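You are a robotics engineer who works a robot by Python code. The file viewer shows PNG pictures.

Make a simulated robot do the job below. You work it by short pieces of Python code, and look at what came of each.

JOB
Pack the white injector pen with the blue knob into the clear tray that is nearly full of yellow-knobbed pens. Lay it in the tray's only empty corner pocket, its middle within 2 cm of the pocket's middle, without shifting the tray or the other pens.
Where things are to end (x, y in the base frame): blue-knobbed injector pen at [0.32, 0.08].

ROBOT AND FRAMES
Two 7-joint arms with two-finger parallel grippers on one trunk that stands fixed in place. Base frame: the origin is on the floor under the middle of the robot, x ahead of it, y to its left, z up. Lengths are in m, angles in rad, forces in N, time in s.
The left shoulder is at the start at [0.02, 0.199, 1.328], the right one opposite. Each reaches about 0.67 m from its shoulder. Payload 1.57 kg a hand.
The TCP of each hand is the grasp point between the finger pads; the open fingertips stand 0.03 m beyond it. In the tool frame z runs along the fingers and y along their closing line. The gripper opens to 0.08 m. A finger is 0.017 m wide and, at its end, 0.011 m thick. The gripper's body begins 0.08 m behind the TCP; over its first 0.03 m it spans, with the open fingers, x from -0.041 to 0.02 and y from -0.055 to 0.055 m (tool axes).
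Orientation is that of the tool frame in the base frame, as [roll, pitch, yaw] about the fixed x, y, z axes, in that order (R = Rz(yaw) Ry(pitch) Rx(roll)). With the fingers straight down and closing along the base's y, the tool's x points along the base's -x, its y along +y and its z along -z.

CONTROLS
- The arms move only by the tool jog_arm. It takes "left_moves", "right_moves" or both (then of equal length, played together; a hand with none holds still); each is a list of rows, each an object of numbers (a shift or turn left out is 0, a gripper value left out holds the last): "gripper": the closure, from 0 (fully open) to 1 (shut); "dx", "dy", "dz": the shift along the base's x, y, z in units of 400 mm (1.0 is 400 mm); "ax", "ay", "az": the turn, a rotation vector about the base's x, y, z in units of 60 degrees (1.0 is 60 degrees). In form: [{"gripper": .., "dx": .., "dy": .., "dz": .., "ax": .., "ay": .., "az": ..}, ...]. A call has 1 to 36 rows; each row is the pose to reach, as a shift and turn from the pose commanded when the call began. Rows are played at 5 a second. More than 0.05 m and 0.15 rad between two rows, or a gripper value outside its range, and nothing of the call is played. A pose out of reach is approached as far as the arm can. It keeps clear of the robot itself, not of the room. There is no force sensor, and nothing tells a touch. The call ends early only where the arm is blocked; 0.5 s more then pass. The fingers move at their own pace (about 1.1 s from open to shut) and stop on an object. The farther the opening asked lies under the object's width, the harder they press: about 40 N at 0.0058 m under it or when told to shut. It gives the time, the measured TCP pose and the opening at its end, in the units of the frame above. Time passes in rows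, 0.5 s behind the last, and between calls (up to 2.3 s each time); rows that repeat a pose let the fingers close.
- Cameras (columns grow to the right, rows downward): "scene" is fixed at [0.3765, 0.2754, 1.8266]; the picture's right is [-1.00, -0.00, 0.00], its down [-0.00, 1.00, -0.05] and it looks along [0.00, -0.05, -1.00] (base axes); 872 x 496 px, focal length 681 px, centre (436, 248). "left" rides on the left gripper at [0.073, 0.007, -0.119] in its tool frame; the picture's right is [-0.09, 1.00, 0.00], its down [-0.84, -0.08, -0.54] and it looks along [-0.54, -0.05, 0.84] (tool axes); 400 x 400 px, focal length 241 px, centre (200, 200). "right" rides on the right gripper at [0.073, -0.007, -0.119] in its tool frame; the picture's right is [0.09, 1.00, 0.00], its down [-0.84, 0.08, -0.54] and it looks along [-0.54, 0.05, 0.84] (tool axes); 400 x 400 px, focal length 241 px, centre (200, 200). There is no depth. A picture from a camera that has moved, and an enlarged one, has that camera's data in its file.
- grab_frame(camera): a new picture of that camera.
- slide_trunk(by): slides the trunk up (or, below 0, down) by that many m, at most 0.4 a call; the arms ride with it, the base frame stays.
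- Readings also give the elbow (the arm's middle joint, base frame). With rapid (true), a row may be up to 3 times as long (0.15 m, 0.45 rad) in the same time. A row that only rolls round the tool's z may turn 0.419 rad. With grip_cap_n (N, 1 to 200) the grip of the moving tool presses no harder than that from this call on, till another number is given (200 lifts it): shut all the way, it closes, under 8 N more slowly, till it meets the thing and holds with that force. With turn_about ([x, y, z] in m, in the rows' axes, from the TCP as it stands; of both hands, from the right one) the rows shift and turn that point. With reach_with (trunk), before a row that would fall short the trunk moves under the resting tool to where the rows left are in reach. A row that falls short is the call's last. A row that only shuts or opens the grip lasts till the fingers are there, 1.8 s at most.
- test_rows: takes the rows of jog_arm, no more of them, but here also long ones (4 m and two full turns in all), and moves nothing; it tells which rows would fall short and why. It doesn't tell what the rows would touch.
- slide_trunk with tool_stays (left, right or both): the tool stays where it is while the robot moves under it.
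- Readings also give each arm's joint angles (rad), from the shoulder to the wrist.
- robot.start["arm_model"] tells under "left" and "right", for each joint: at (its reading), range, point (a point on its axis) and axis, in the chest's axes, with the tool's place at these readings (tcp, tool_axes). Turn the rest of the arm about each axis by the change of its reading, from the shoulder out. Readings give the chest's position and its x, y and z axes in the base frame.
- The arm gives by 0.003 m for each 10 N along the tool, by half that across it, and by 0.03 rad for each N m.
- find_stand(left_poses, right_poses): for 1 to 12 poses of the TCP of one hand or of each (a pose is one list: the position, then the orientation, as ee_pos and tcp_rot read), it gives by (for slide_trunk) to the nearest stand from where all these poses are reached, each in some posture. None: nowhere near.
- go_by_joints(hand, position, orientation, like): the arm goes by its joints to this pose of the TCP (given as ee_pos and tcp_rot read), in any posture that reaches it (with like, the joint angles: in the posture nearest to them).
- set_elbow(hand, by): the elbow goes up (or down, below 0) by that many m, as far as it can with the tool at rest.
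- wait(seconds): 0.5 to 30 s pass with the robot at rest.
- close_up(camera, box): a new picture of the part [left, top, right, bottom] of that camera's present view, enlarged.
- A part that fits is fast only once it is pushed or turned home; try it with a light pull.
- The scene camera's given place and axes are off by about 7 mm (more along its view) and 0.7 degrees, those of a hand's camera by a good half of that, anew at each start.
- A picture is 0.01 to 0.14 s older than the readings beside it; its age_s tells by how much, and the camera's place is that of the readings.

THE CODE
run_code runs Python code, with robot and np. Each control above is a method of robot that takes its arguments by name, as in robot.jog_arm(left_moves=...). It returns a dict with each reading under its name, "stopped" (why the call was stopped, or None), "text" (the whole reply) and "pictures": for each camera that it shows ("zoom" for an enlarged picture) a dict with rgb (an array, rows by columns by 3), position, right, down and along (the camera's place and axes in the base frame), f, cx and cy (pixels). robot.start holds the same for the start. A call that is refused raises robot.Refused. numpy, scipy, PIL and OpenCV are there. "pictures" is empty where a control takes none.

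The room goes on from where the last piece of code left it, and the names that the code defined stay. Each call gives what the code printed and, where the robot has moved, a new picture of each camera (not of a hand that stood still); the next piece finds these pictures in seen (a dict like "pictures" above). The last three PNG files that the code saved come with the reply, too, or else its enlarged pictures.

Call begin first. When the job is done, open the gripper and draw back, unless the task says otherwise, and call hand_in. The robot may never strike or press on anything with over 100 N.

Request:
begin()

```text
The code runs in /workdir/runs/start0.
time: 0.0
left_ee_pos: [0.2334, 0.3104, 1.1439]
left_tcp_rot: [-3.142, -0.001, 3.139]
left_width: 0.0799
left_joint angles: [0.384, 1.464, -0.209, 2.276, 1.609, -1.768, 0.74]
left_elbow: [0.0549, 0.4352, 1.3081]
right_ee_pos: [0.294, 0.0186, 1.1965]
right_tcp_rot: [3.141, 0.0, 3.141]
right_width: 0.08
right_joint angles: [1.576, 0.07, -1.255, 1.599, 1.587, -1.887, 1.531]
right_elbow: [0.2587, -0.1889, 1.3363]
trunk travel left (down, up): [-0.703, 0.537]
chest position: [0.0003, 0.0002, 1.3288]
chest axes: [[1.0, 0.0004, 0.0], [-0.0004, 1.0, 0.0], [0.0, 0.0, 1.0]]
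at 0 s; pictures: scene, right, left
```

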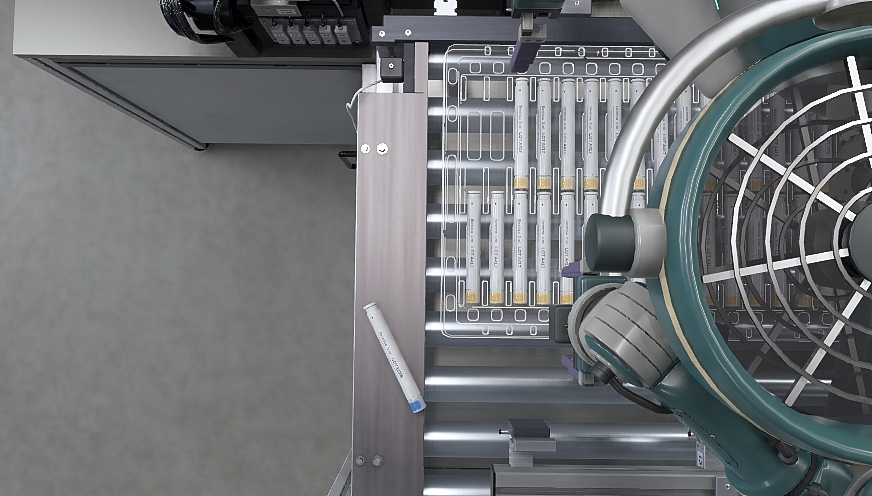

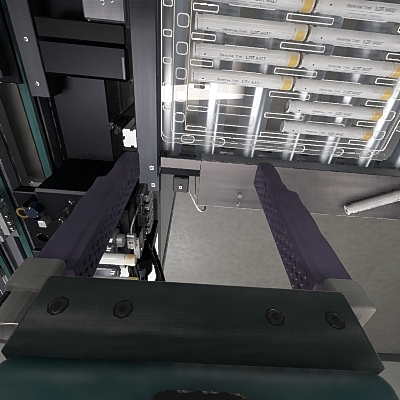

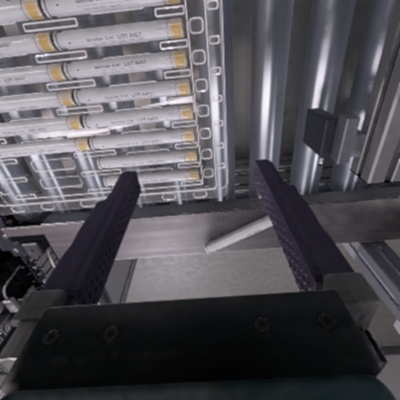

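```python
print(robot.start.keys())
for k,v in robot.start['pictures'].items():
    print(k,{a:b for a,b in v.items() if a!='rgb'})
print(robot.start['arm_model'])
r=robot.close_up(camera='scene',box=[420,30,660,200]); z1=r['pictures']['zoom']
r=robot.close_up(camera='scene',box=[330,280,480,430]); z2=r['pictures']['zoom']
r=robot.close_up(camera='scene',box=[420,170,660,350]); z3=r['pictures']['zoom']
print({a:b for a,b in z1.items() if a!='rgb'}, z1['rgb'].shape)
```

```text
dict_keys(['stopped', 'text', 'time', 'left_ee_pos', 'left_tcp_rot', 'left_width', 'left_joint angles', 'left_elbow', 'right_ee_pos', 'right_tcp_rot', 'right_width', 'right_joint angles', 'right_elbow', 'trunk travel left (down, up)', 'chest position', 'chest axes', 'pictures', 'arm_model'])
scene {'position': array([0.3765, 0.2754, 1.8266]), 'right': array([-1.   , -0.003,  0.   ]), 'down': array([-0.003 ,  0.9986, -0.0523]), 'along': array([ 2.000e-04, -5.230e-02, -9.986e-01]), 'f': 681.4, 'cx': 436.0, 'cy': 248.0, 'age_s': 0.103}
right {'position': array([0.2213, 0.0095, 1.315 ]), 'right': array([-0.093 ,  0.9957,  0.    ]), 'down': array([0.8358, 0.078 , 0.5436]), 'along': array([ 0.5412,  0.0506, -0.8394]), 'f': 241.0, 'cx': 200.0, 'cy': 200.0, 'age_s': 0.09}
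left {'position': array([0.1599, 0.3163, 1.2626]), 'right': array([9.030e-02, 9.959e-01, 7.000e-04]), 'down': array([ 0.8369, -0.0763,  0.542 ]), 'along': array([ 0.5399, -0.0484, -0.8403]), 'f': 241.0, 'cx': 200.0, 'cy': 200.0, 'age_s': 0.084}
{'left': {'at': [0.38327, 1.46433, -0.20944, 2.27504, 1.60902, -1.76854, 0.73967], 'range': [[-1.15192, 2.96706], [-0.40143, 2.56563], [-2.56563, 2.56563], [0.03491, 2.51327], [-2.86234, 2.86234], [-2.00713, 2.00713], [-3.00197, 3.00197]], 'point': [[0.02, 0.1378, 0.0], [0.02, 0.1989, 0.0], [0.0229, 0.2703, -0.0071], [0.0553, 0.4362, -0.019], [0.124, 0.409, -0.0042], [0.2328, 0.3098, 0.0253], [0.2328, 0.3098, -0.0297]], 'axis': [[0.0, -1.0, 0.0], [0.9274, 0.0, 0.374], [-0.0398, -0.9943, 0.0986], [0.1708, -0.104, -0.9798], [-0.7245, 0.6607, -0.1965], [-0.6738, -0.7389, 0.0], [0.0, 0.0, 1.0]], 'slides': [False, False, False, False, False, False, False], 'tcp': [0.2328, 0.3098, -0.1847], 'tool_axes': [[-1.0, -0.0004, 0.0], [-0.0004, 1.0, 0.0], [0.0, 0.0, -1.0]]}, 'right': {'at': [1.57638, 0.07069, -1.25437, 1.5989, 1.58581, -1.8874, 1.531], 'range': [[-1.15192, 2.96706], [-0.40143, 2.56563], [-2.56563, 2.56563], [0.03491, 2.51327], [-2.86234, 2.86234], [-2.00713, 2.00713], [-3.00197, 3.00197]], 'point': [[0.02, -0.1378, 0.0], [0.02, -0.1989, 0.0], [0.0916, -0.204, 0.0004], [0.2603, -0.191, 0.0095], [0.2891, -0.125, 0.0319], [0.2947, 0.0175, 0.0786], [0.2947, 0.0175, 0.0236]], 'axis': [[0.0, -1.0, 0.0], [0.0055, 0.0, -1.0], [0.9975, -0.0706, 0.0055], [-0.0272, -0.3104, 0.9502], [0.0373, 0.9496, 0.3113], [0.9992, -0.0392, 0.0], [-0.0001, -0.0001, -1.0]], 'slides': [False, False, False, False, False, False, False], 'tcp': [0.2947, 0.0175, -0.1314], 'tool_axes': [[-1.0, -0.0005, 0.0001], [-0.0005, 1.0, -0.0001], [-0.0001, -0.0001, -1.0]]}}
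{'position': array([0.3765, 0.2754, 1.8266]), 'right': array([-1.   , -0.003,  0.   ]), 'down': array([-0.003 ,  0.9986, -0.0523]), 'along': array([ 2.000e-04, -5.230e-02, -9.986e-01]), 'f': 1988.0, 'cx': 132.6, 'cy': 636.0, 'age_s': 0.103} (496, 872, 3)
at 0 s; pictures: 002_zoom.png, 003_zoom.png, 004_zoom.png
```

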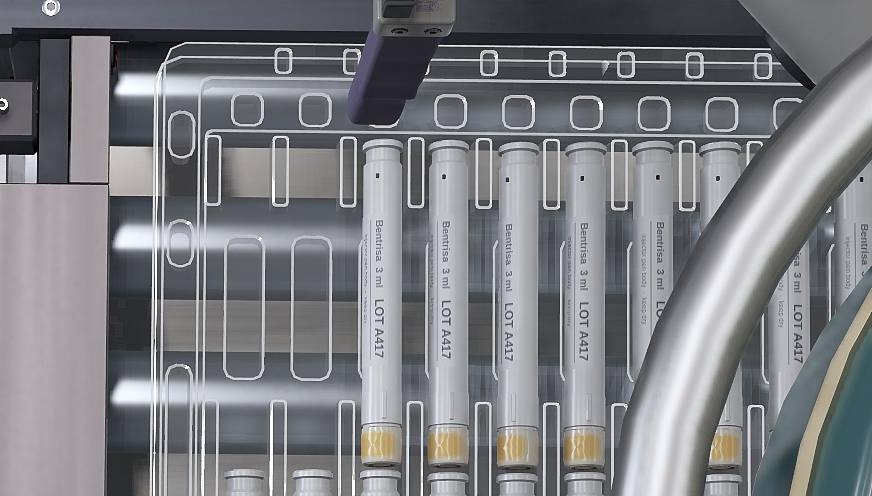

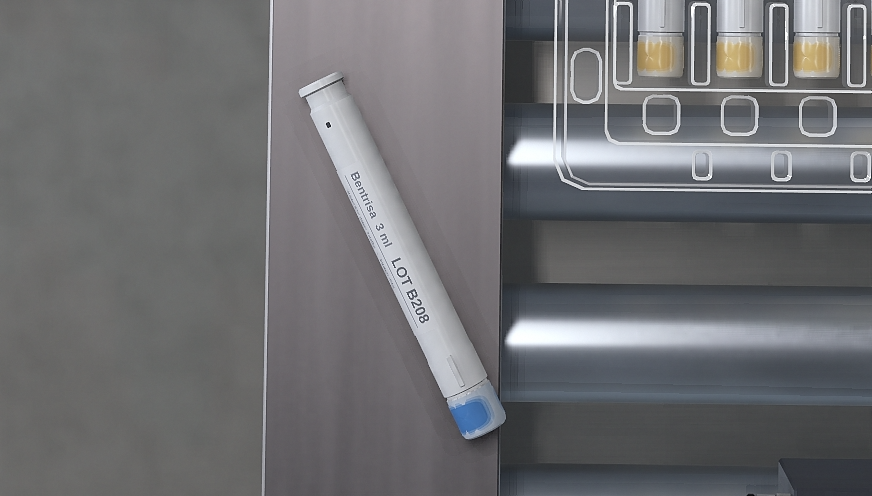

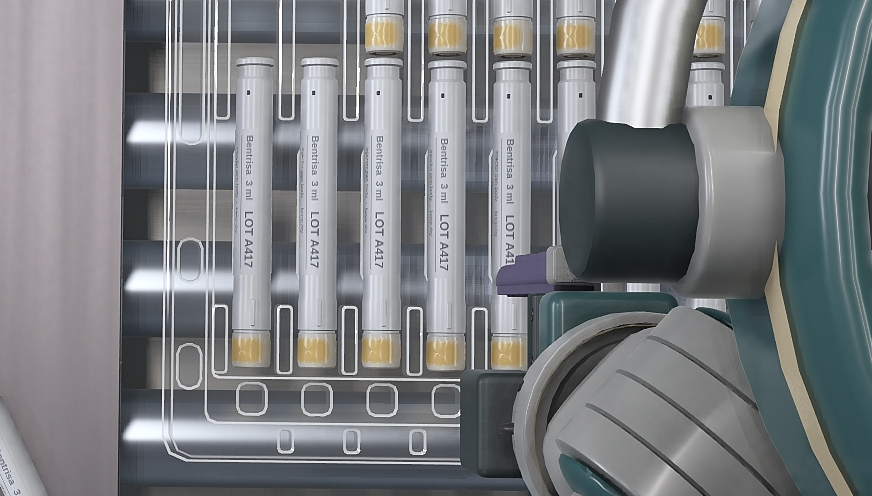

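```python
from PIL import Image
import cv2
def ray(p,u,v):
    d=p['along']+p['right']*(u-p['cx'])/p['f']+p['down']*(v-p['cy'])/p['f']
    return np.array(p['position']),d/np.linalg.norm(d)
def tri(*obs):
    A=np.zeros((3,3));b=np.zeros(3)
    rs=[ray(*o) for o in obs]
    for o,d in rs:
        M=np.eye(3)-np.outer(d,d);A+=M;b+=M@o
    X=np.linalg.solve(A,b)
    return X,[float(np.linalg.norm(np.cross(X-o,d))) for o,d in rs]
def onz(p,u,v,z):
    o,d=ray(p,u,v);return o+d*(z-o[2])/d[2]
def proj(p,X):
    w=np.array(X)-p['position'];return np.array([p['cx']+p['f']*(w@p['right'])/(w@p['along']),p['cy']+p['f']*(w@p['down'])/(w@p['along'])])
np.set_printoptions(precision=4,suppress=True)
S0=robot.start['pictures']
print(tri((S0['scene'],473,298),(S0['right'],367,133),(S0['left'],193,175)))
print(tri((S0['scene'],370,306),(S0['right'],347,210),(S0['left'],208,248)))
zr=robot.close_up(camera='right',box=[150,30,400,280])['pictures']['zoom']
zl=robot.close_up(camera='left',box=[80,80,300,300])['pictures']['zoom']
```

```text
(array([0.3243, 0.2923, 0.927 ]), [0.003921926100858232, 0.007021410036282056, 0.004216494052514237])
(array([0.4582, 0.3043, 0.9513]), [0.002799008283666989, 0.005016999491969882, 0.0025809657458115234])
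at 0 s; pictures: 005_zoom.png, 006_zoom.png
```

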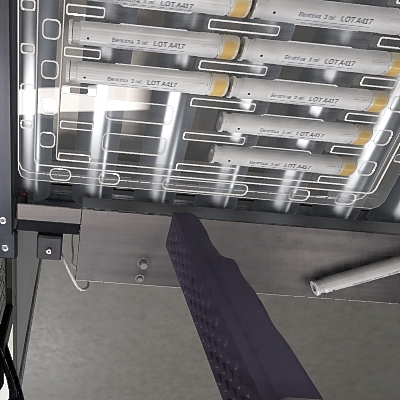

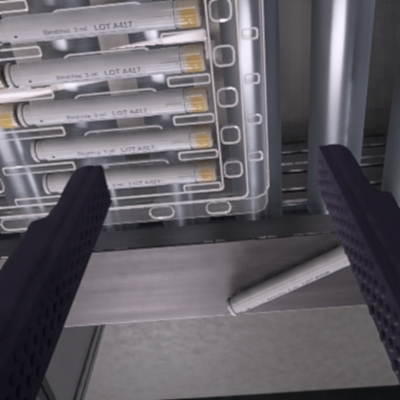

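```python
from scipy.spatial.transform import Rotation as Rot
print(onz(S0['scene'],370,306,0.951),onz(S0['scene'],418,409,0.951),onz(S0['scene'],474,135,0.925))
def row(d=(0,0,0),rv=(0,0,0),g=None):
    r=dict(dx=d[0]/0.4,dy=d[1]/0.4,dz=d[2]/0.4,ax=rv[0]/(np.pi/3),ay=rv[1]/(np.pi/3),az=rv[2]/(np.pi/3))
    r={k:float(v) for k,v in r.items()}
    if g is not None:r['gripper']=float(g)
    return r
p0=np.array(robot.start['left_ee_pos'])
rows=[row(np.array([0.428,0.37,1.1])-p0,(0,0,np.radians(-66))),row(np.array([0.428,0.37,0.972])-p0,(0,0,np.radians(-66))),row(np.array([0.428,0.37,1.05])-p0,(0,0,np.radians(-66))),row(np.array([0.32,0.2,1.05])-p0,(0,0,np.radians(-90))),row(np.array([0.32,0.2,0.95])-p0,(0,0,np.radians(-90)))]
print(robot.test_rows(left_moves=rows)['text'])
print(robot.find_stand(left_poses=[[0.428,0.37,0.972,np.pi,0,np.radians(114)],[0.32,0.08,0.945,np.pi,0,np.radians(90)]])['text'])
```

```text
[0.461  0.3042 0.951 ] [0.3989 0.4345 0.951 ] [0.3263 0.0768 0.925 ]
every row is in reach
by: None
at 0 s; pictures: scene
```

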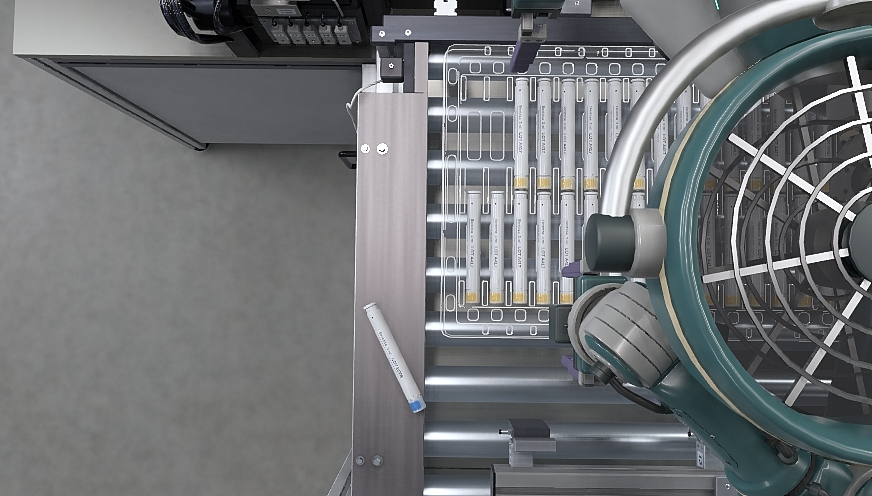

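```python
last=dict(robot.start)
def RR(rpy):return Rot.from_euler('xyz',rpy)
def down(yawdeg):return RR([np.pi,0,np.radians(yawdeg)])
cmd={h:[np.array(last[h+'_ee_pos']),RR(last[h+'_tcp_rot'])] for h in('left','right')}
def show(r,h='left'):
    print('t',r['time'],'stopped',r['stopped'],h,np.array(r[h+'_ee_pos']),np.degrees(r[h+'_tcp_rot']),'w',r[h+'_width'],'chest',r['chest position'],'q',r[h+'_joint angles'],'elbow',r[h+'_elbow'])
def plan(h,pos,R=None,g=None,step=0.025,astep=0.1,hold=1):
    p0,R0=cmd[h]
    if R is None:R=R0
    d=np.array(pos)-p0; rv=(R*R0.inv()).as_rotvec()
    n=int(max(1,np.ceil(np.linalg.norm(d)/step),np.ceil(np.linalg.norm(rv)/astep)))
    rows=[row(d*(i/n),rv*(i/n),g) for i in range(1,n+1)]
    rows+= [rows[-1]]*hold
    return rows,R
def go(h,pos,R=None,g=None,step=0.025,astep=0.1,hold=1,**kw):
    global last
    rows,R=plan(h,pos,R,g,step,astep,hold)
    r=robot.jog_arm(**{h+'_moves':rows},**kw)
    last=r
    if r['stopped']:
        print(r['text']); cmd[h]=[np.array(r[h+'_ee_pos']),RR(r[h+'_tcp_rot'])]
    else: cmd[h]=[np.array(pos,float),R]
    show(r,h)
    return r
r=go('left',[0.33,0.31,1.14],down(90))
print(r['text'])
```

```text
t 3.6 stopped None left [0.3283 0.3082 1.1379] [-179.8515    0.       90.2981] w 0.0799 chest [0.0005, 0.0001, 1.3286] q [1.089, 1.103, -0.859, 1.787, 1.417, -1.885, -0.984] elbow [0.1396, 0.4039, 1.2861]
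time: 3.6
left_ee_pos: [0.3283, 0.3082, 1.1379]
left_tcp_rot: [-3.139, 0.0, 1.576]
left_width: 0.0799
left_joint angles: [1.089, 1.103, -0.859, 1.787, 1.417, -1.885, -0.984]
left_elbow: [0.1396, 0.4039, 1.2861]
right_ee_pos: [0.294, 0.0186, 1.1965]
right_tcp_rot: [3.141, 0.0, -3.14]
right_width: 0.08
right_joint angles: [1.574, 0.07, -1.255, 1.599, 1.585, -1.887, 1.531]
right_elbow: [0.2587, -0.1889, 1.3363]
left joints allow a turn about the tool's z of: [1.92, -4.014]
trunk travel left (down, up): [-0.703, 0.537]
chest position: [0.0005, 0.0001, 1.3286]
chest axes: [[1.0, 0.0, 0.0], [0.0, 1.0, 0.0], [0.0, 0.0, 1.0]]
at 4 s; pictures: scene, left
```

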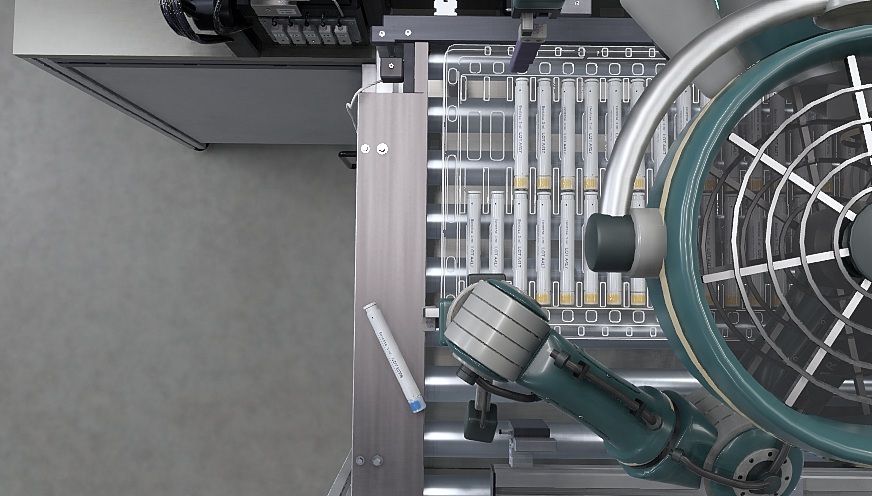

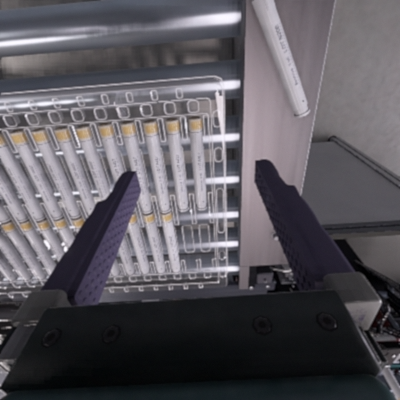

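```python
L1=seen['left']
R0=robot.grab_frame(camera='right')['pictures']['right']
r=go('right',[0.294,-0.03,1.21])
R1=robot.grab_frame(camera='right')['pictures']['right']
Image.fromarray(np.hstack([R0['rgb'],R1['rgb']])).resize((1600,800),Image.LANCZOS).save('a.png')
```

```text
t 4.8 stopped None right [ 0.2959 -0.0316  1.2088] [ 179.966     0.     -179.9087] w 0.08 chest [0.0013, -0.0005, 1.3309] q [1.58, 0.262, -1.218, 1.761, 1.649, -1.918, 1.513] elbow [0.2569, -0.2384, 1.3424]
at 5 s; pictures: scene, right, a.png
```

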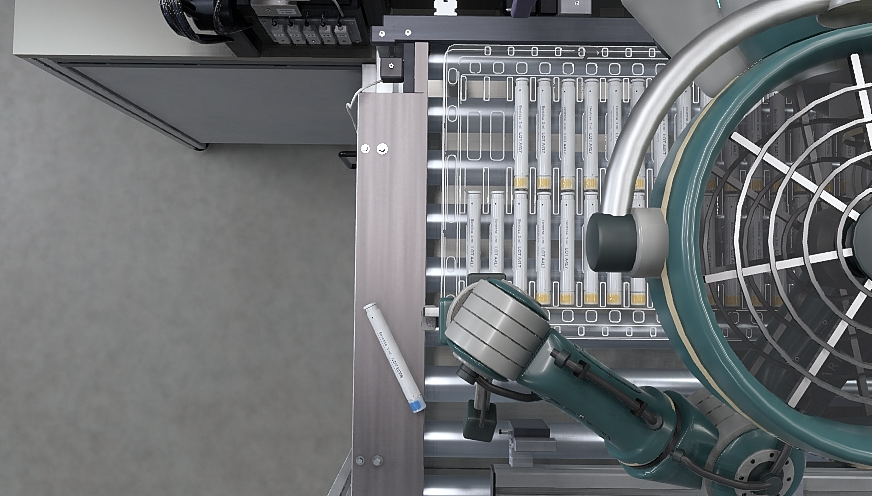

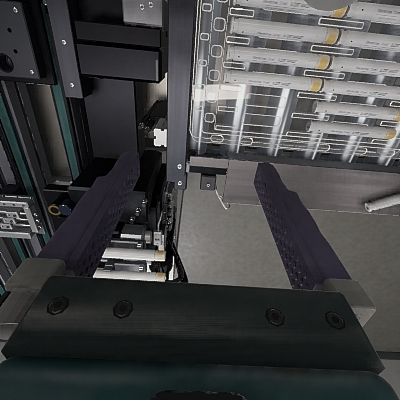

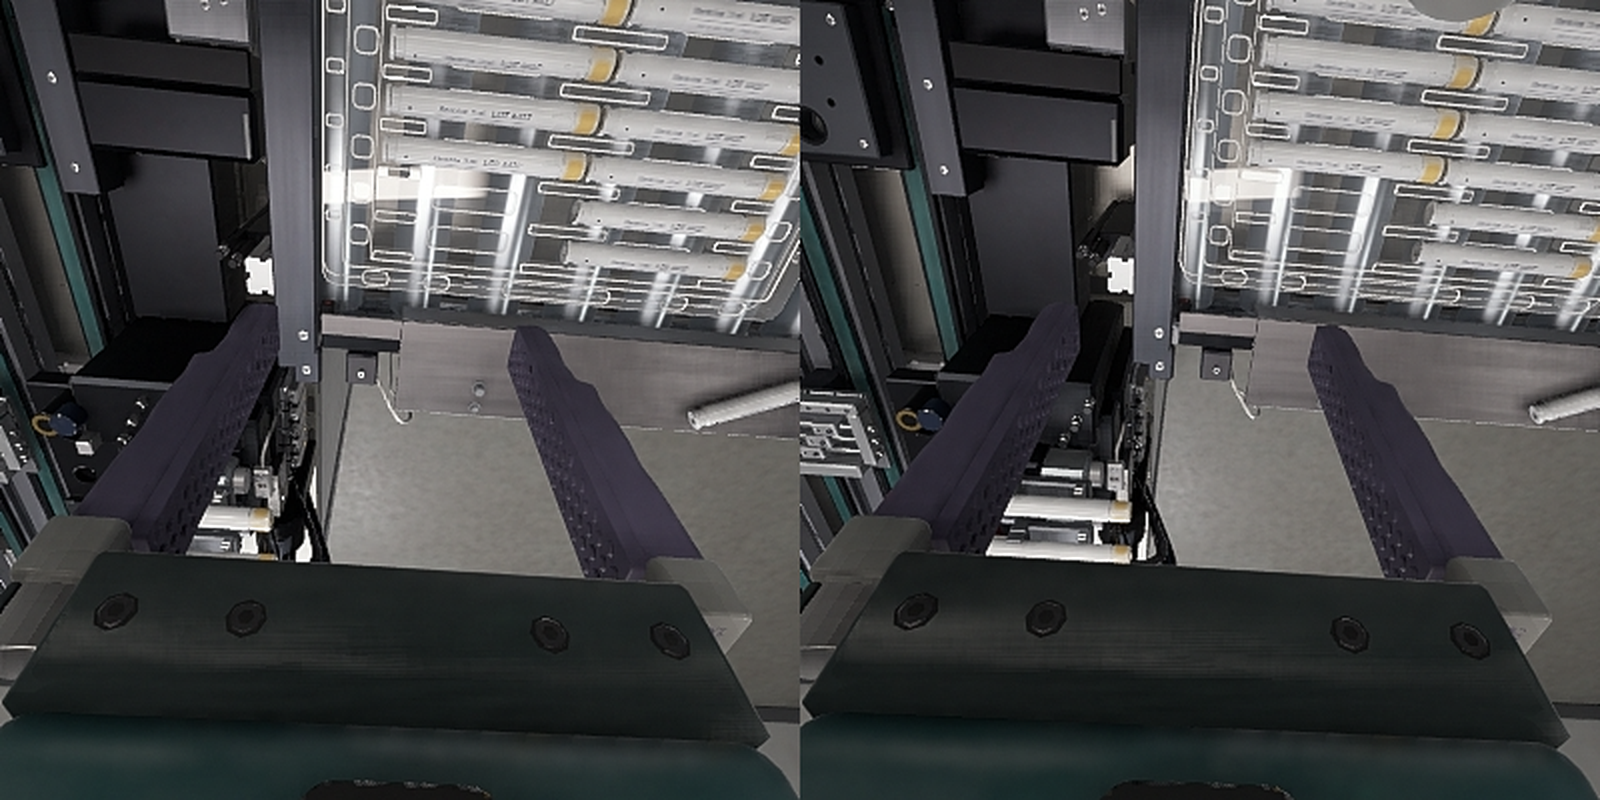

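```python
pairs={'screwA':((52,77),(928,84)),'screwB':((75,168),(944,171)),'bar screw':((303,335),(1159,333)),'beam corner':((248,113),(1114,113)),'plate':((8,143),(863,143)),'blue':((65,412),(932,412)),'yellow ring':((44,425),(908,420)),'pen':((258,517),(1121,510)),'silver':((33,455),(888,455)),'block':((72,377),(938,373)),'knob':((574,166),(1433,168)),'pen end':((695,420),(1536,415))}
for k,(a,b) in pairs.items():
    print(k,tri((R0,a[0]/2,a[1]/2),(R1,(b[0]-800)/2,b[1]/2)))
```

```text
screwA (array([ 0.239 , -0.2558,  0.8719]), [0.00020962647438631707, 0.0002096264743862329])
screwB (array([ 0.3022, -0.2553,  0.8723]), [0.0002467390392559708, 0.00024673903925597585])
bar screw (array([ 0.4173, -0.0607,  0.9158]), [0.0002458707203208817, 0.00024587072032094826])
beam corner (array([ 0.2469, -0.1079,  0.8752]), [0.002064304236803458, 0.00206430423680339])
plate (array([ 0.3082, -0.4047,  0.7312]), [0.0017978831534325777, 0.0017978831534324578])
blue (array([ 0.4854, -0.2578,  0.9709]), [0.002351167684246527, 0.002351167684246572])
yellow ring (array([ 0.5117, -0.293 ,  0.9548]), [0.00016160735195630454, 0.00016160735195604067])
pen (array([ 0.5309, -0.0799,  1.0326]), [0.0010734610888520457, 0.0010734610888521094])
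silver (array([ 0.5909, -0.353 ,  0.9134]), [0.0029807152945395756, 0.00298071529453968])
block (array([ 0.4603, -0.2575,  0.9488]), [3.2044231518733506e-05, 3.2044231518837244e-05])
knob (array([0.2559, 0.1378, 0.9345]), [0.0006382644319235727, 0.0006382644319236406])
pen end (array([0.4581, 0.3118, 0.9429]), [0.0002605313590851044, 0.0002605313590851377])
at 5 s; pictures: none, as the robot has not moved
```

```python
r=go('right',[0.29,-0.19,1.21])
r=go('left',[0.428,0.37,1.06],down(115))
L2=robot.grab_frame(camera='left')['pictures']['left']
```

```text
time: 5.7
left_ee_pos: [0.3298, 0.3082, 1.1396]
left_tcp_rot: [-3.141, 0.0, 1.577]
left_width: 0.0799
left_joint angles: [1.124, 1.112, -0.895, 1.787, 1.435, -1.874, -0.977]
left_elbow: [0.1417, 0.4031, 1.2899]
right_ee_pos: [0.2964, -0.0492, 1.2103]
right_tcp_rot: [-3.14, 0.0, 3.141]
right_width: 0.08
right_joint angles: [1.576, 0.314, -1.183, 1.794, 1.667, -1.95, 1.497]
right_elbow: [0.255, -0.2498, 1.3347]
right hand out of reach, approached as far as the arm can: row 2 (row 2: the arm would meet the robot's body; short by 0.009 m and 0.0 rad)
right joints allow a turn about the tool's z of: [0.349, -4.363]
trunk travel left (down, up): [-0.704, 0.536]
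chest position: [0.0007, -0.0008, 1.3253]
chest axes: [[1.0, 0.0, 0.0], [0.0, 1.0, -0.0002], [0.0, 0.0002, 1.0]]
stopped in row 3 (right hand): the arm was blocked (arm near the robot's body); the commanded pose is now the measured one
t 5.7 stopped stopped in row 3 (right hand): the arm was blocked (arm near the robot's body); the commanded pose is now the measured one right [ 0.2964 -0.0492  1.2103] [-179.9087    0.      179.966 ] w 0.08 chest [0.0007, -0.0008, 1.3253] q [1.576, 0.314, -1.183, 1.794, 1.667, -1.95, 1.497] elbow [0.255, -0.2498, 1.3347]
t 7.7 stopped None left [0.4269 0.3713 1.0563] [-179.966    -0.1719  115.3364] w 0.0799 chest [0.0007, -0.0006, 1.3253] q [1.215, 0.709, -0.986, 0.754, 1.136, -1.604, -1.171] elbow [0.2092, 0.3357, 1.2699]
at 8 s; pictures: scene, right, left
```

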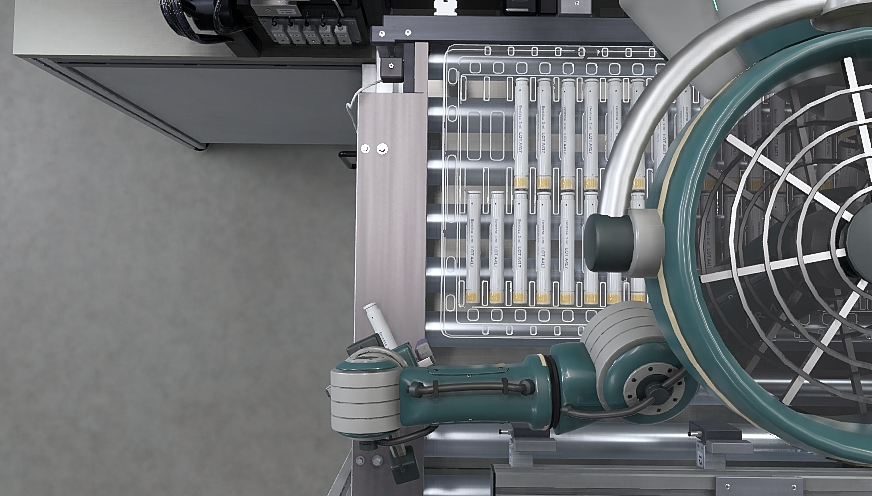

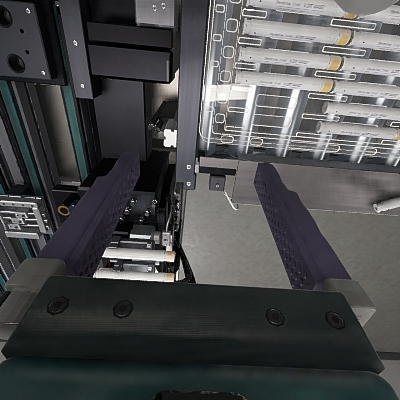

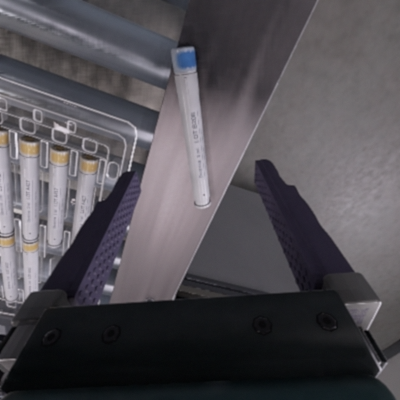

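```python
for tgt in ([0.33,-0.19,1.17],[0.33,-0.19,1.19],[0.36,-0.19,1.19],[0.30,-0.19,1.15]):
    rows,_=plan('right',tgt)
    print(tgt,robot.test_rows(right_moves=rows)['text'])
zl2=robot.close_up(camera='left',box=[100,30,290,220])['pictures']['zoom']
Image.fromarray(zl2['rgb']).resize((1200,1200),Image.LANCZOS).save('a.png')
```

```text
[0.33, -0.19, 1.17] every row is in reach
[0.33, -0.19, 1.19] right hand would fall short: row 4, 5, 6, 7 (row 4: the arm would meet the robot's body; short by 0.006 m and 0.0 rad; another posture of the arm reaches the last pose; with reach_with the robot looks for a place from which the rows are in reach)
[0.36, -0.19, 1.19] every row is in reach
[0.3, -0.19, 1.15] every row is in reach
at 8 s; pictures: scene, a.png
```

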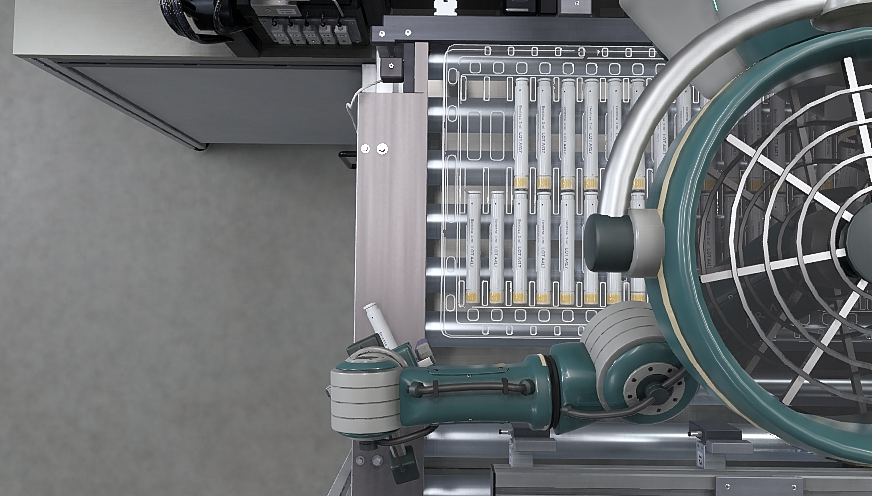

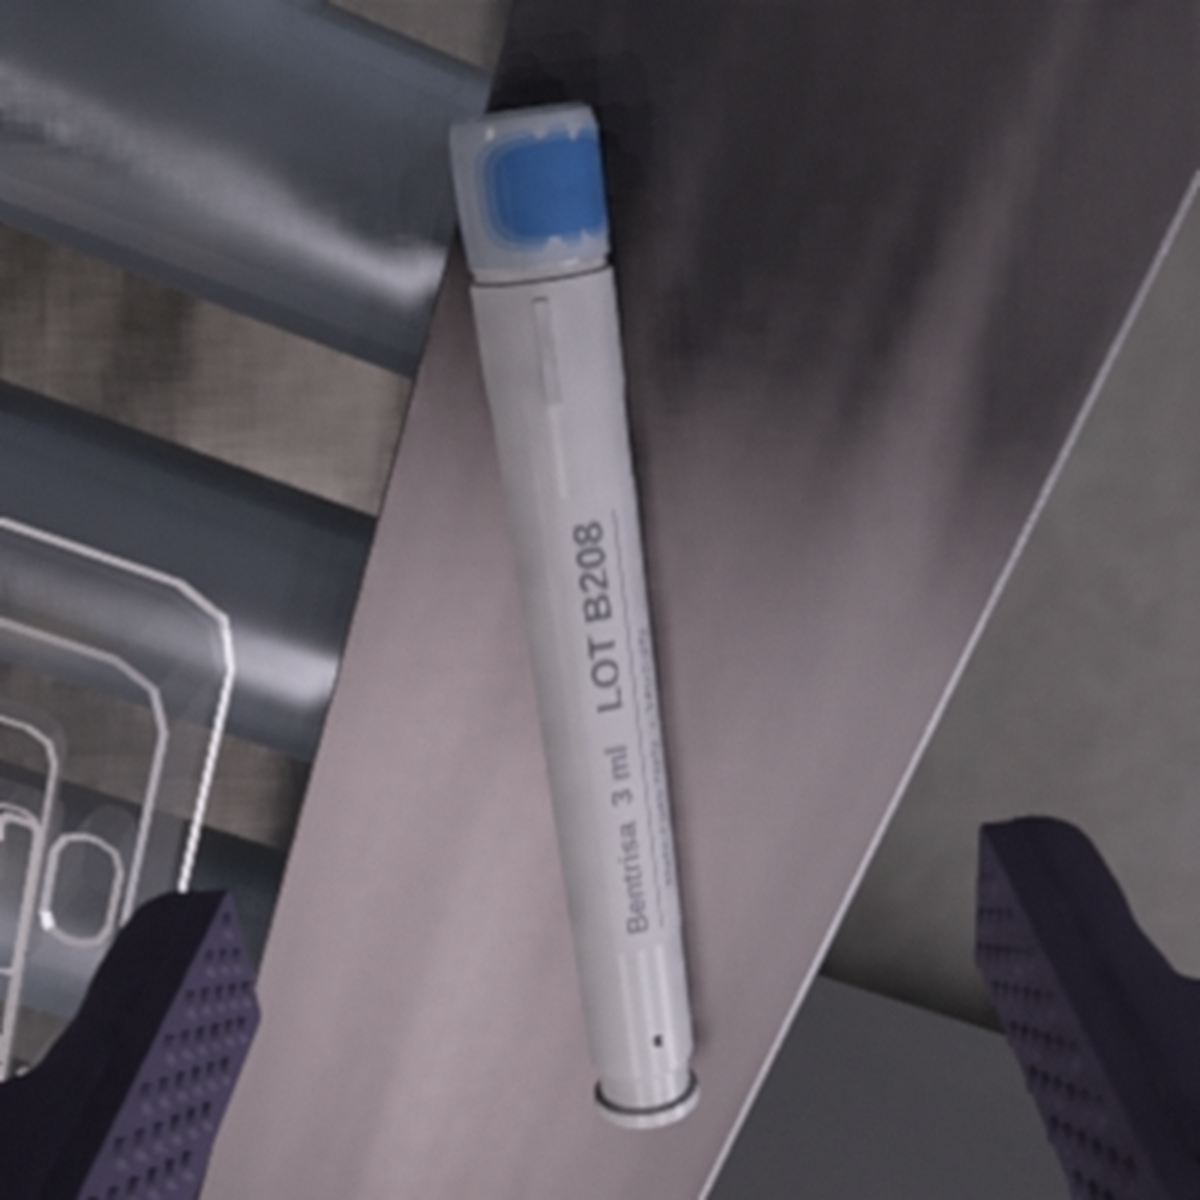

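```python
r=go('right',[0.33,-0.19,1.17])
def snap(cam,box,name=None,size=1200):
    z=robot.close_up(camera=cam,box=[int(b) for b in box])['pictures']['zoom']
    if name:
        h,w=z['rgb'].shape[:2]
        Image.fromarray(z['rgb']).resize((size,size*h//w),Image.LANCZOS).save(name)
    return z
def boxaround(cam,pts,m=15):
    p=robot.grab_frame(camera=cam)['pictures'][cam]
    uv=np.array([proj(p,x) for x in pts]);c=(uv.max(0)+uv.min(0))/2;s=(uv.max(0)-uv.min(0)).max()/2+m
    c=np.clip(c,s,400-s)
    return [c[0]-s,c[1]-s,c[0]+s,c[1]+s]
penpts=[[0.461,0.304,0.945],[0.399,0.4345,0.945]]
r=go('left',[0.36,0.37,1.04],down(115),hold=3)
zl3=snap('left',boxaround('left',penpts),'a.png')
```

```text
t 9.7 stopped None right [ 0.33   -0.1882  1.1683] [179.9087   0.     179.966 ] w 0.08 chest [0.0002, -0.0001, 1.3287] q [1.525, 0.843, -1.314, 1.883, 1.611, -1.791, 1.04] elbow [0.1986, -0.3587, 1.3249]
t 10.9 stopped None left [0.3601 0.3704 1.0363] [179.9087  -0.1719 115.3364] w 0.0799 chest [0.0001, -0.0001, 1.3287] q [0.883, 1.03, -0.878, 1.374, 1.227, -1.581, -0.908] elbow [0.1381, 0.3952, 1.2508]
at 11 s; pictures: scene, right, left, a.png
```

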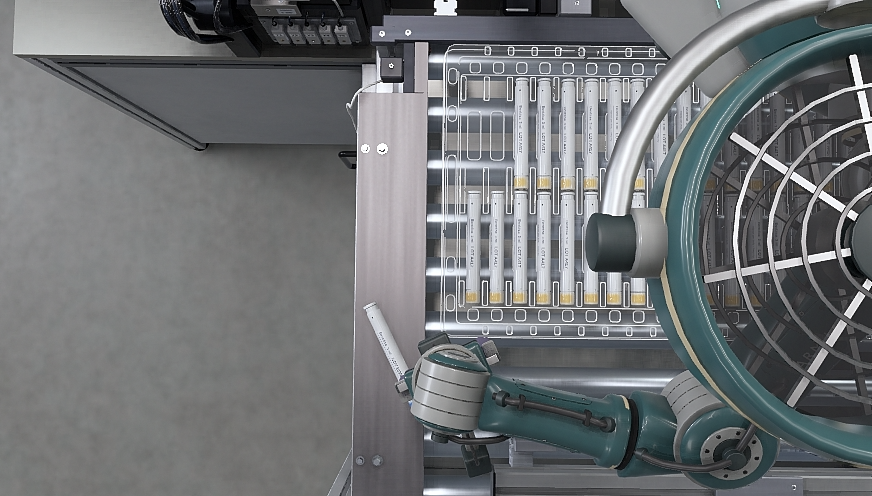

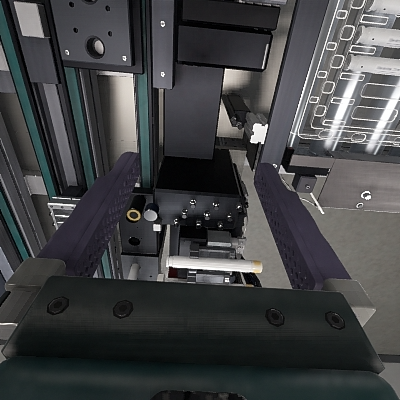

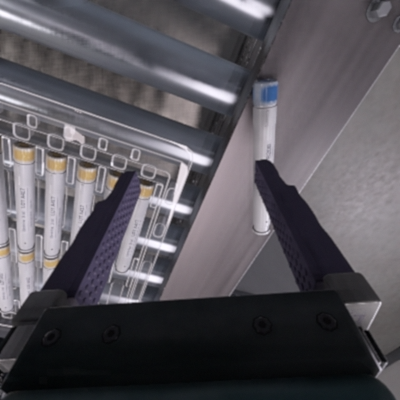

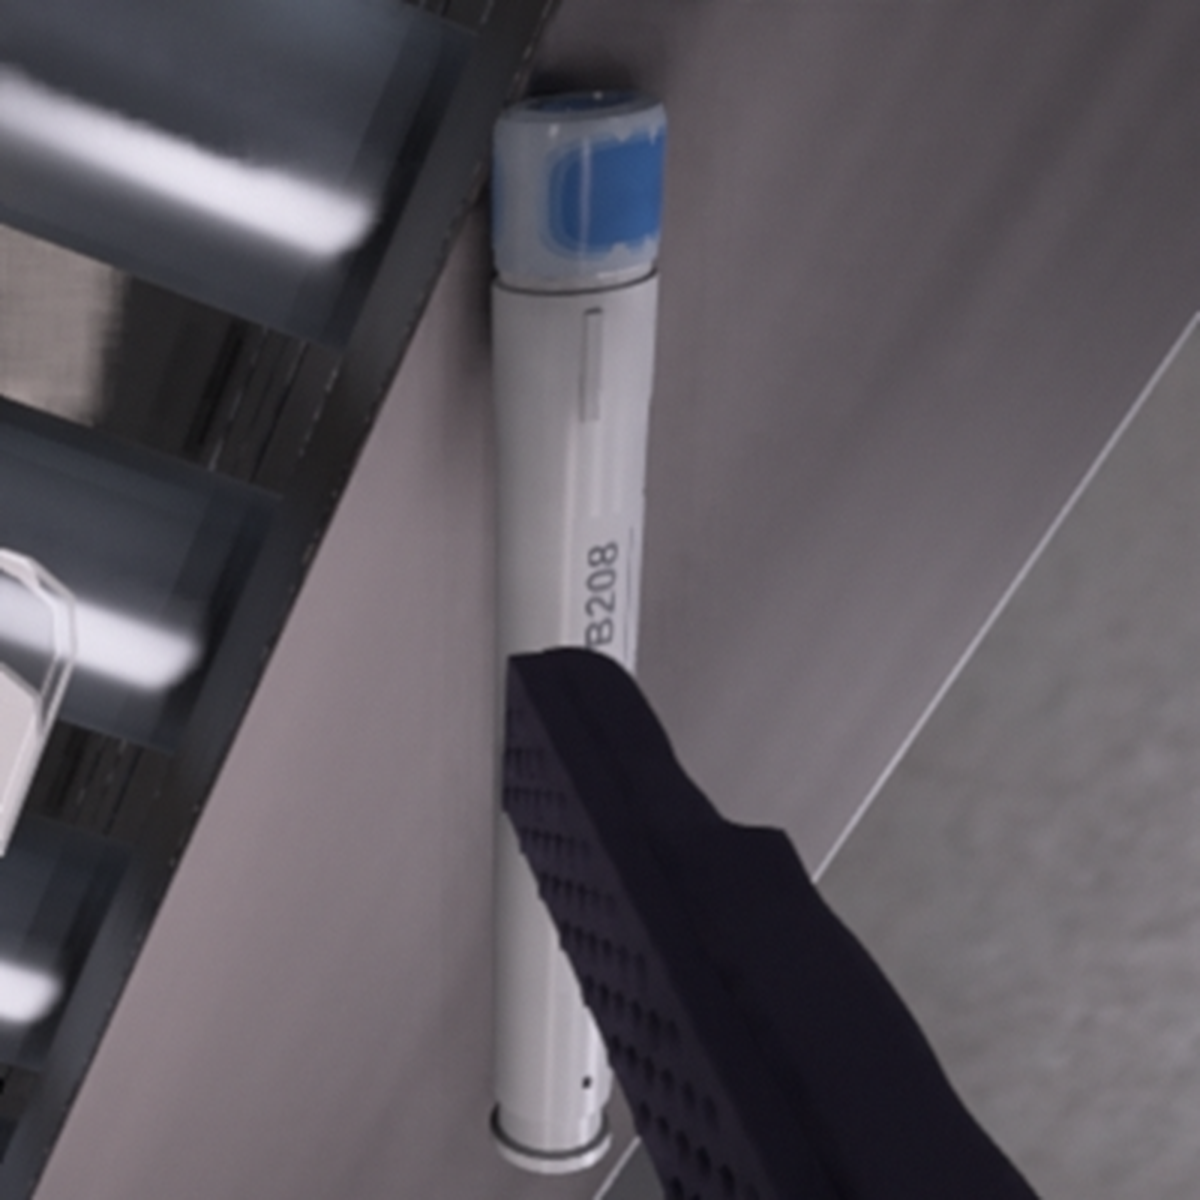

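```python
def Z(p,u,v,s=3):return (p,u/s,v/s)
print('dot',tri(Z(zl2,658,1041),Z(zl3,587,1082)),tri(Z(zl2,658,1041),Z(zl3,587,1082),(z2,328,125)))
print('ridge',tri(Z(zl2,541,299),Z(zl3,594,311)),tri(Z(zl2,541,299),Z(zl3,594,311),(z2,461,386)))
print('8',tri(Z(zl2,588,531),Z(zl3,604,552)))
print('axis neck',tri(Z(zl2,541,276),Z(zl3,576,274)))
print('axis flange',tri(Z(zl2,647,1092),Z(zl3,550,1128)))
r=go('left',[0.32,0.12,1.03],down(90),hold=3)
L4=robot.grab_frame(camera='left')['pictures']['left']
pk=[[0.36,-0.02,0.92],[0.26,0.2,0.92],[0.36,0.2,0.92]]
zl4=snap('left',boxaround('left',pk),'a.png')
```

```text
dot (array([0.4503, 0.3198, 0.9646]), [0.00017937011227058696, 0.0001793701122705354]) (array([0.4538, 0.3176, 0.9602]), [0.0025495666526265614, 0.0009305419096920101, 0.0034510104462974265])
ridge (array([0.3988, 0.4157, 0.9653]), [0.00016418375517648172, 0.00016418375517657116]) (array([0.4014, 0.416 , 0.9627]), [0.002641246946871648, 0.0017902396261911494, 0.004340066355551211])
8 (array([0.4133, 0.3916, 0.9651]), [1.1290842815027211e-05, 1.1290842814931717e-05])
axis neck (array([0.3978, 0.4174, 0.9565]), [1.1512047077184091e-05, 1.1512047077143811e-05])
axis flange (array([0.4538, 0.3052, 0.9569]), [0.0002098642358451548, 0.00020986423584511534])
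t 13.8 stopped None left [0.3207 0.1204 1.0261] [179.9087  -0.0573  90.5846] w 0.0799 chest [0.0004, 0.0011, 1.3284] q [0.92, 0.552, -1.119, 1.82, 1.051, -1.761, -0.468] elbow [0.1981, 0.3036, 1.2061]
at 14 s; pictures: scene, left, a.png
```

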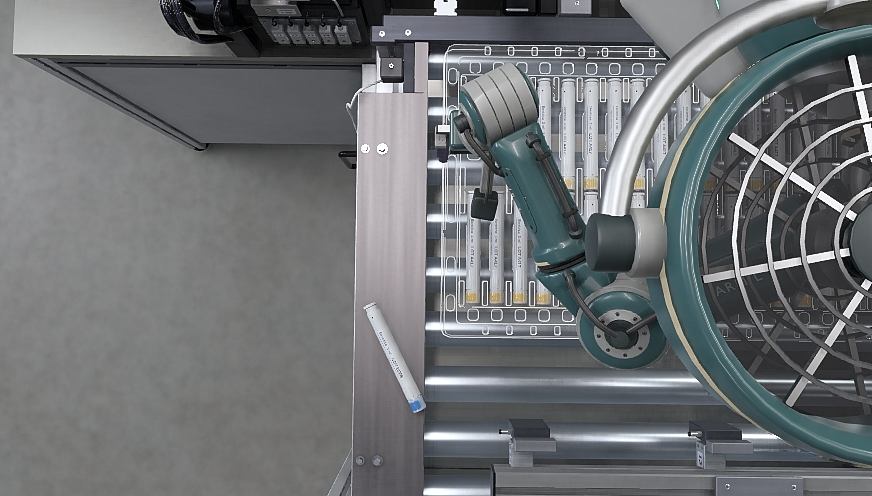

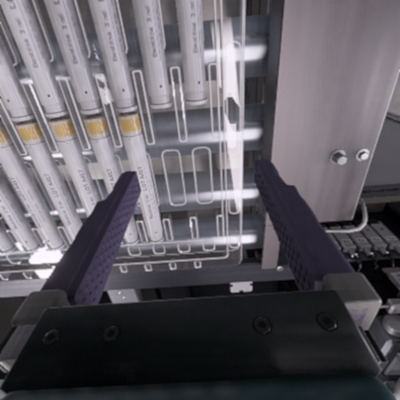

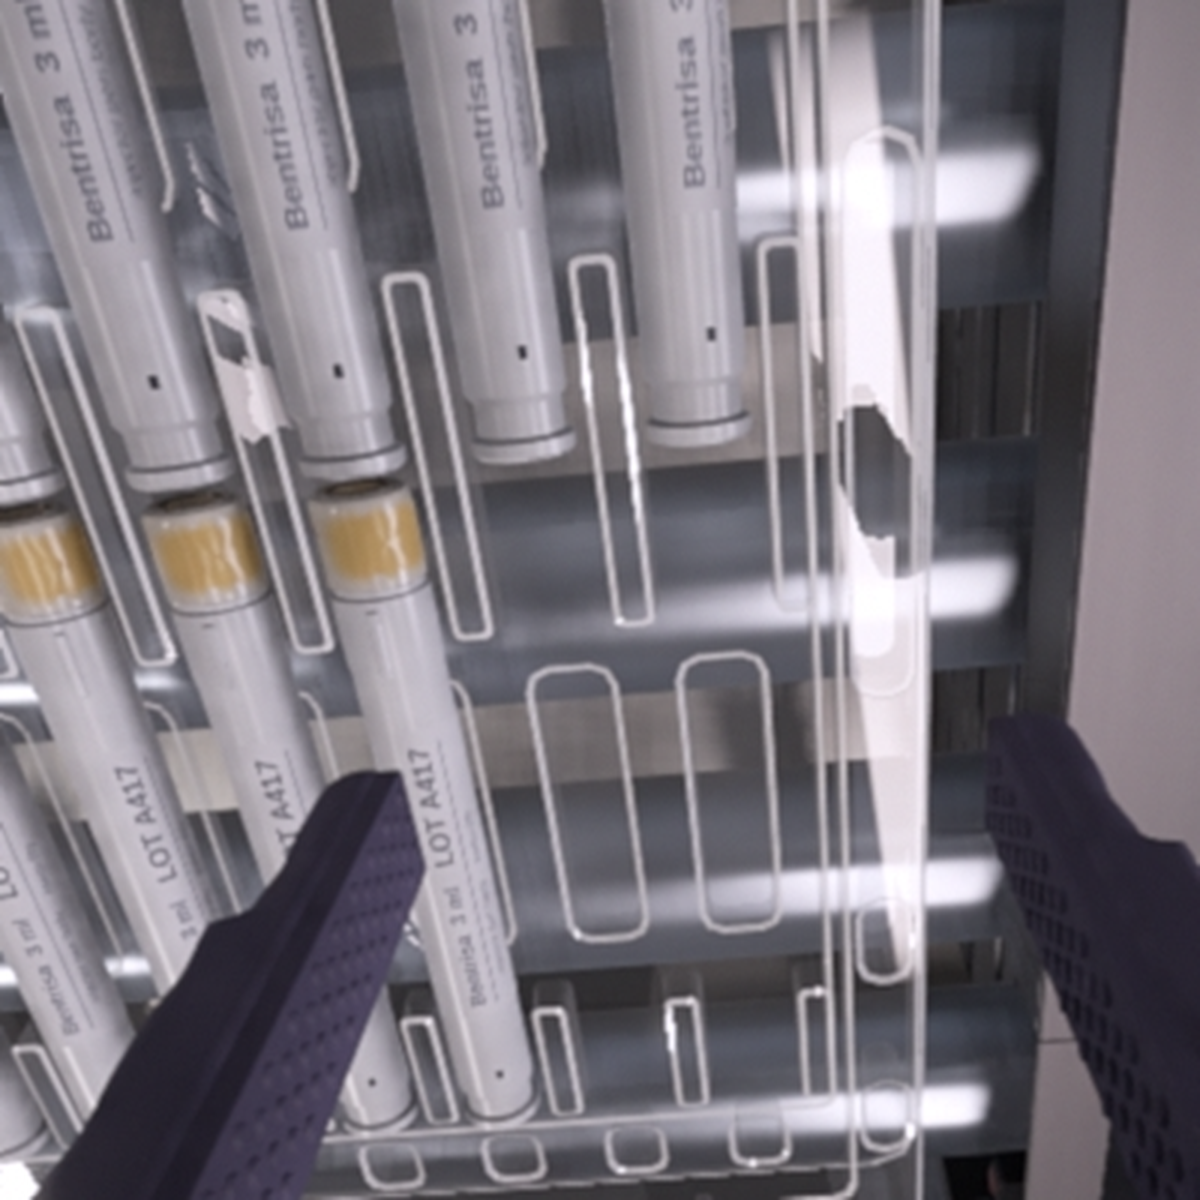

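```python
r=go('left',[0.40,0.12,1.03],down(90),hold=3)
zl5=snap('left',boxaround('left',pk),'a.png')
r=go('left',[0.32,0.04,1.03],down(90),hold=3)
zl6=snap('left',boxaround('left',[[0.36,-0.02,0.92],[0.26,0.17,0.92],[0.36,0.17,0.92]]),'b.png')
```

```text
t 15.3 stopped None left [0.4007 0.1191 1.0264] [179.9087  -0.0573  90.5846] w 0.0799 chest [0.0004, 0.0011, 1.3284] q [1.072, 0.356, -1.117, 1.283, 1.045, -1.669, -0.768] elbow [0.2298, 0.2616, 1.2271]
t 17.0 stopped None left [0.3194 0.036  1.028 ] [179.9087  -0.0573  90.5846] w 0.0799 chest [0.0004, 0.0011, 1.3284] q [0.965, 0.241, -1.178, 1.639, 0.983, -1.799, -0.351] elbow [0.2229, 0.2337, 1.2008]
at 17 s; pictures: scene, left, a.png, b.png
```

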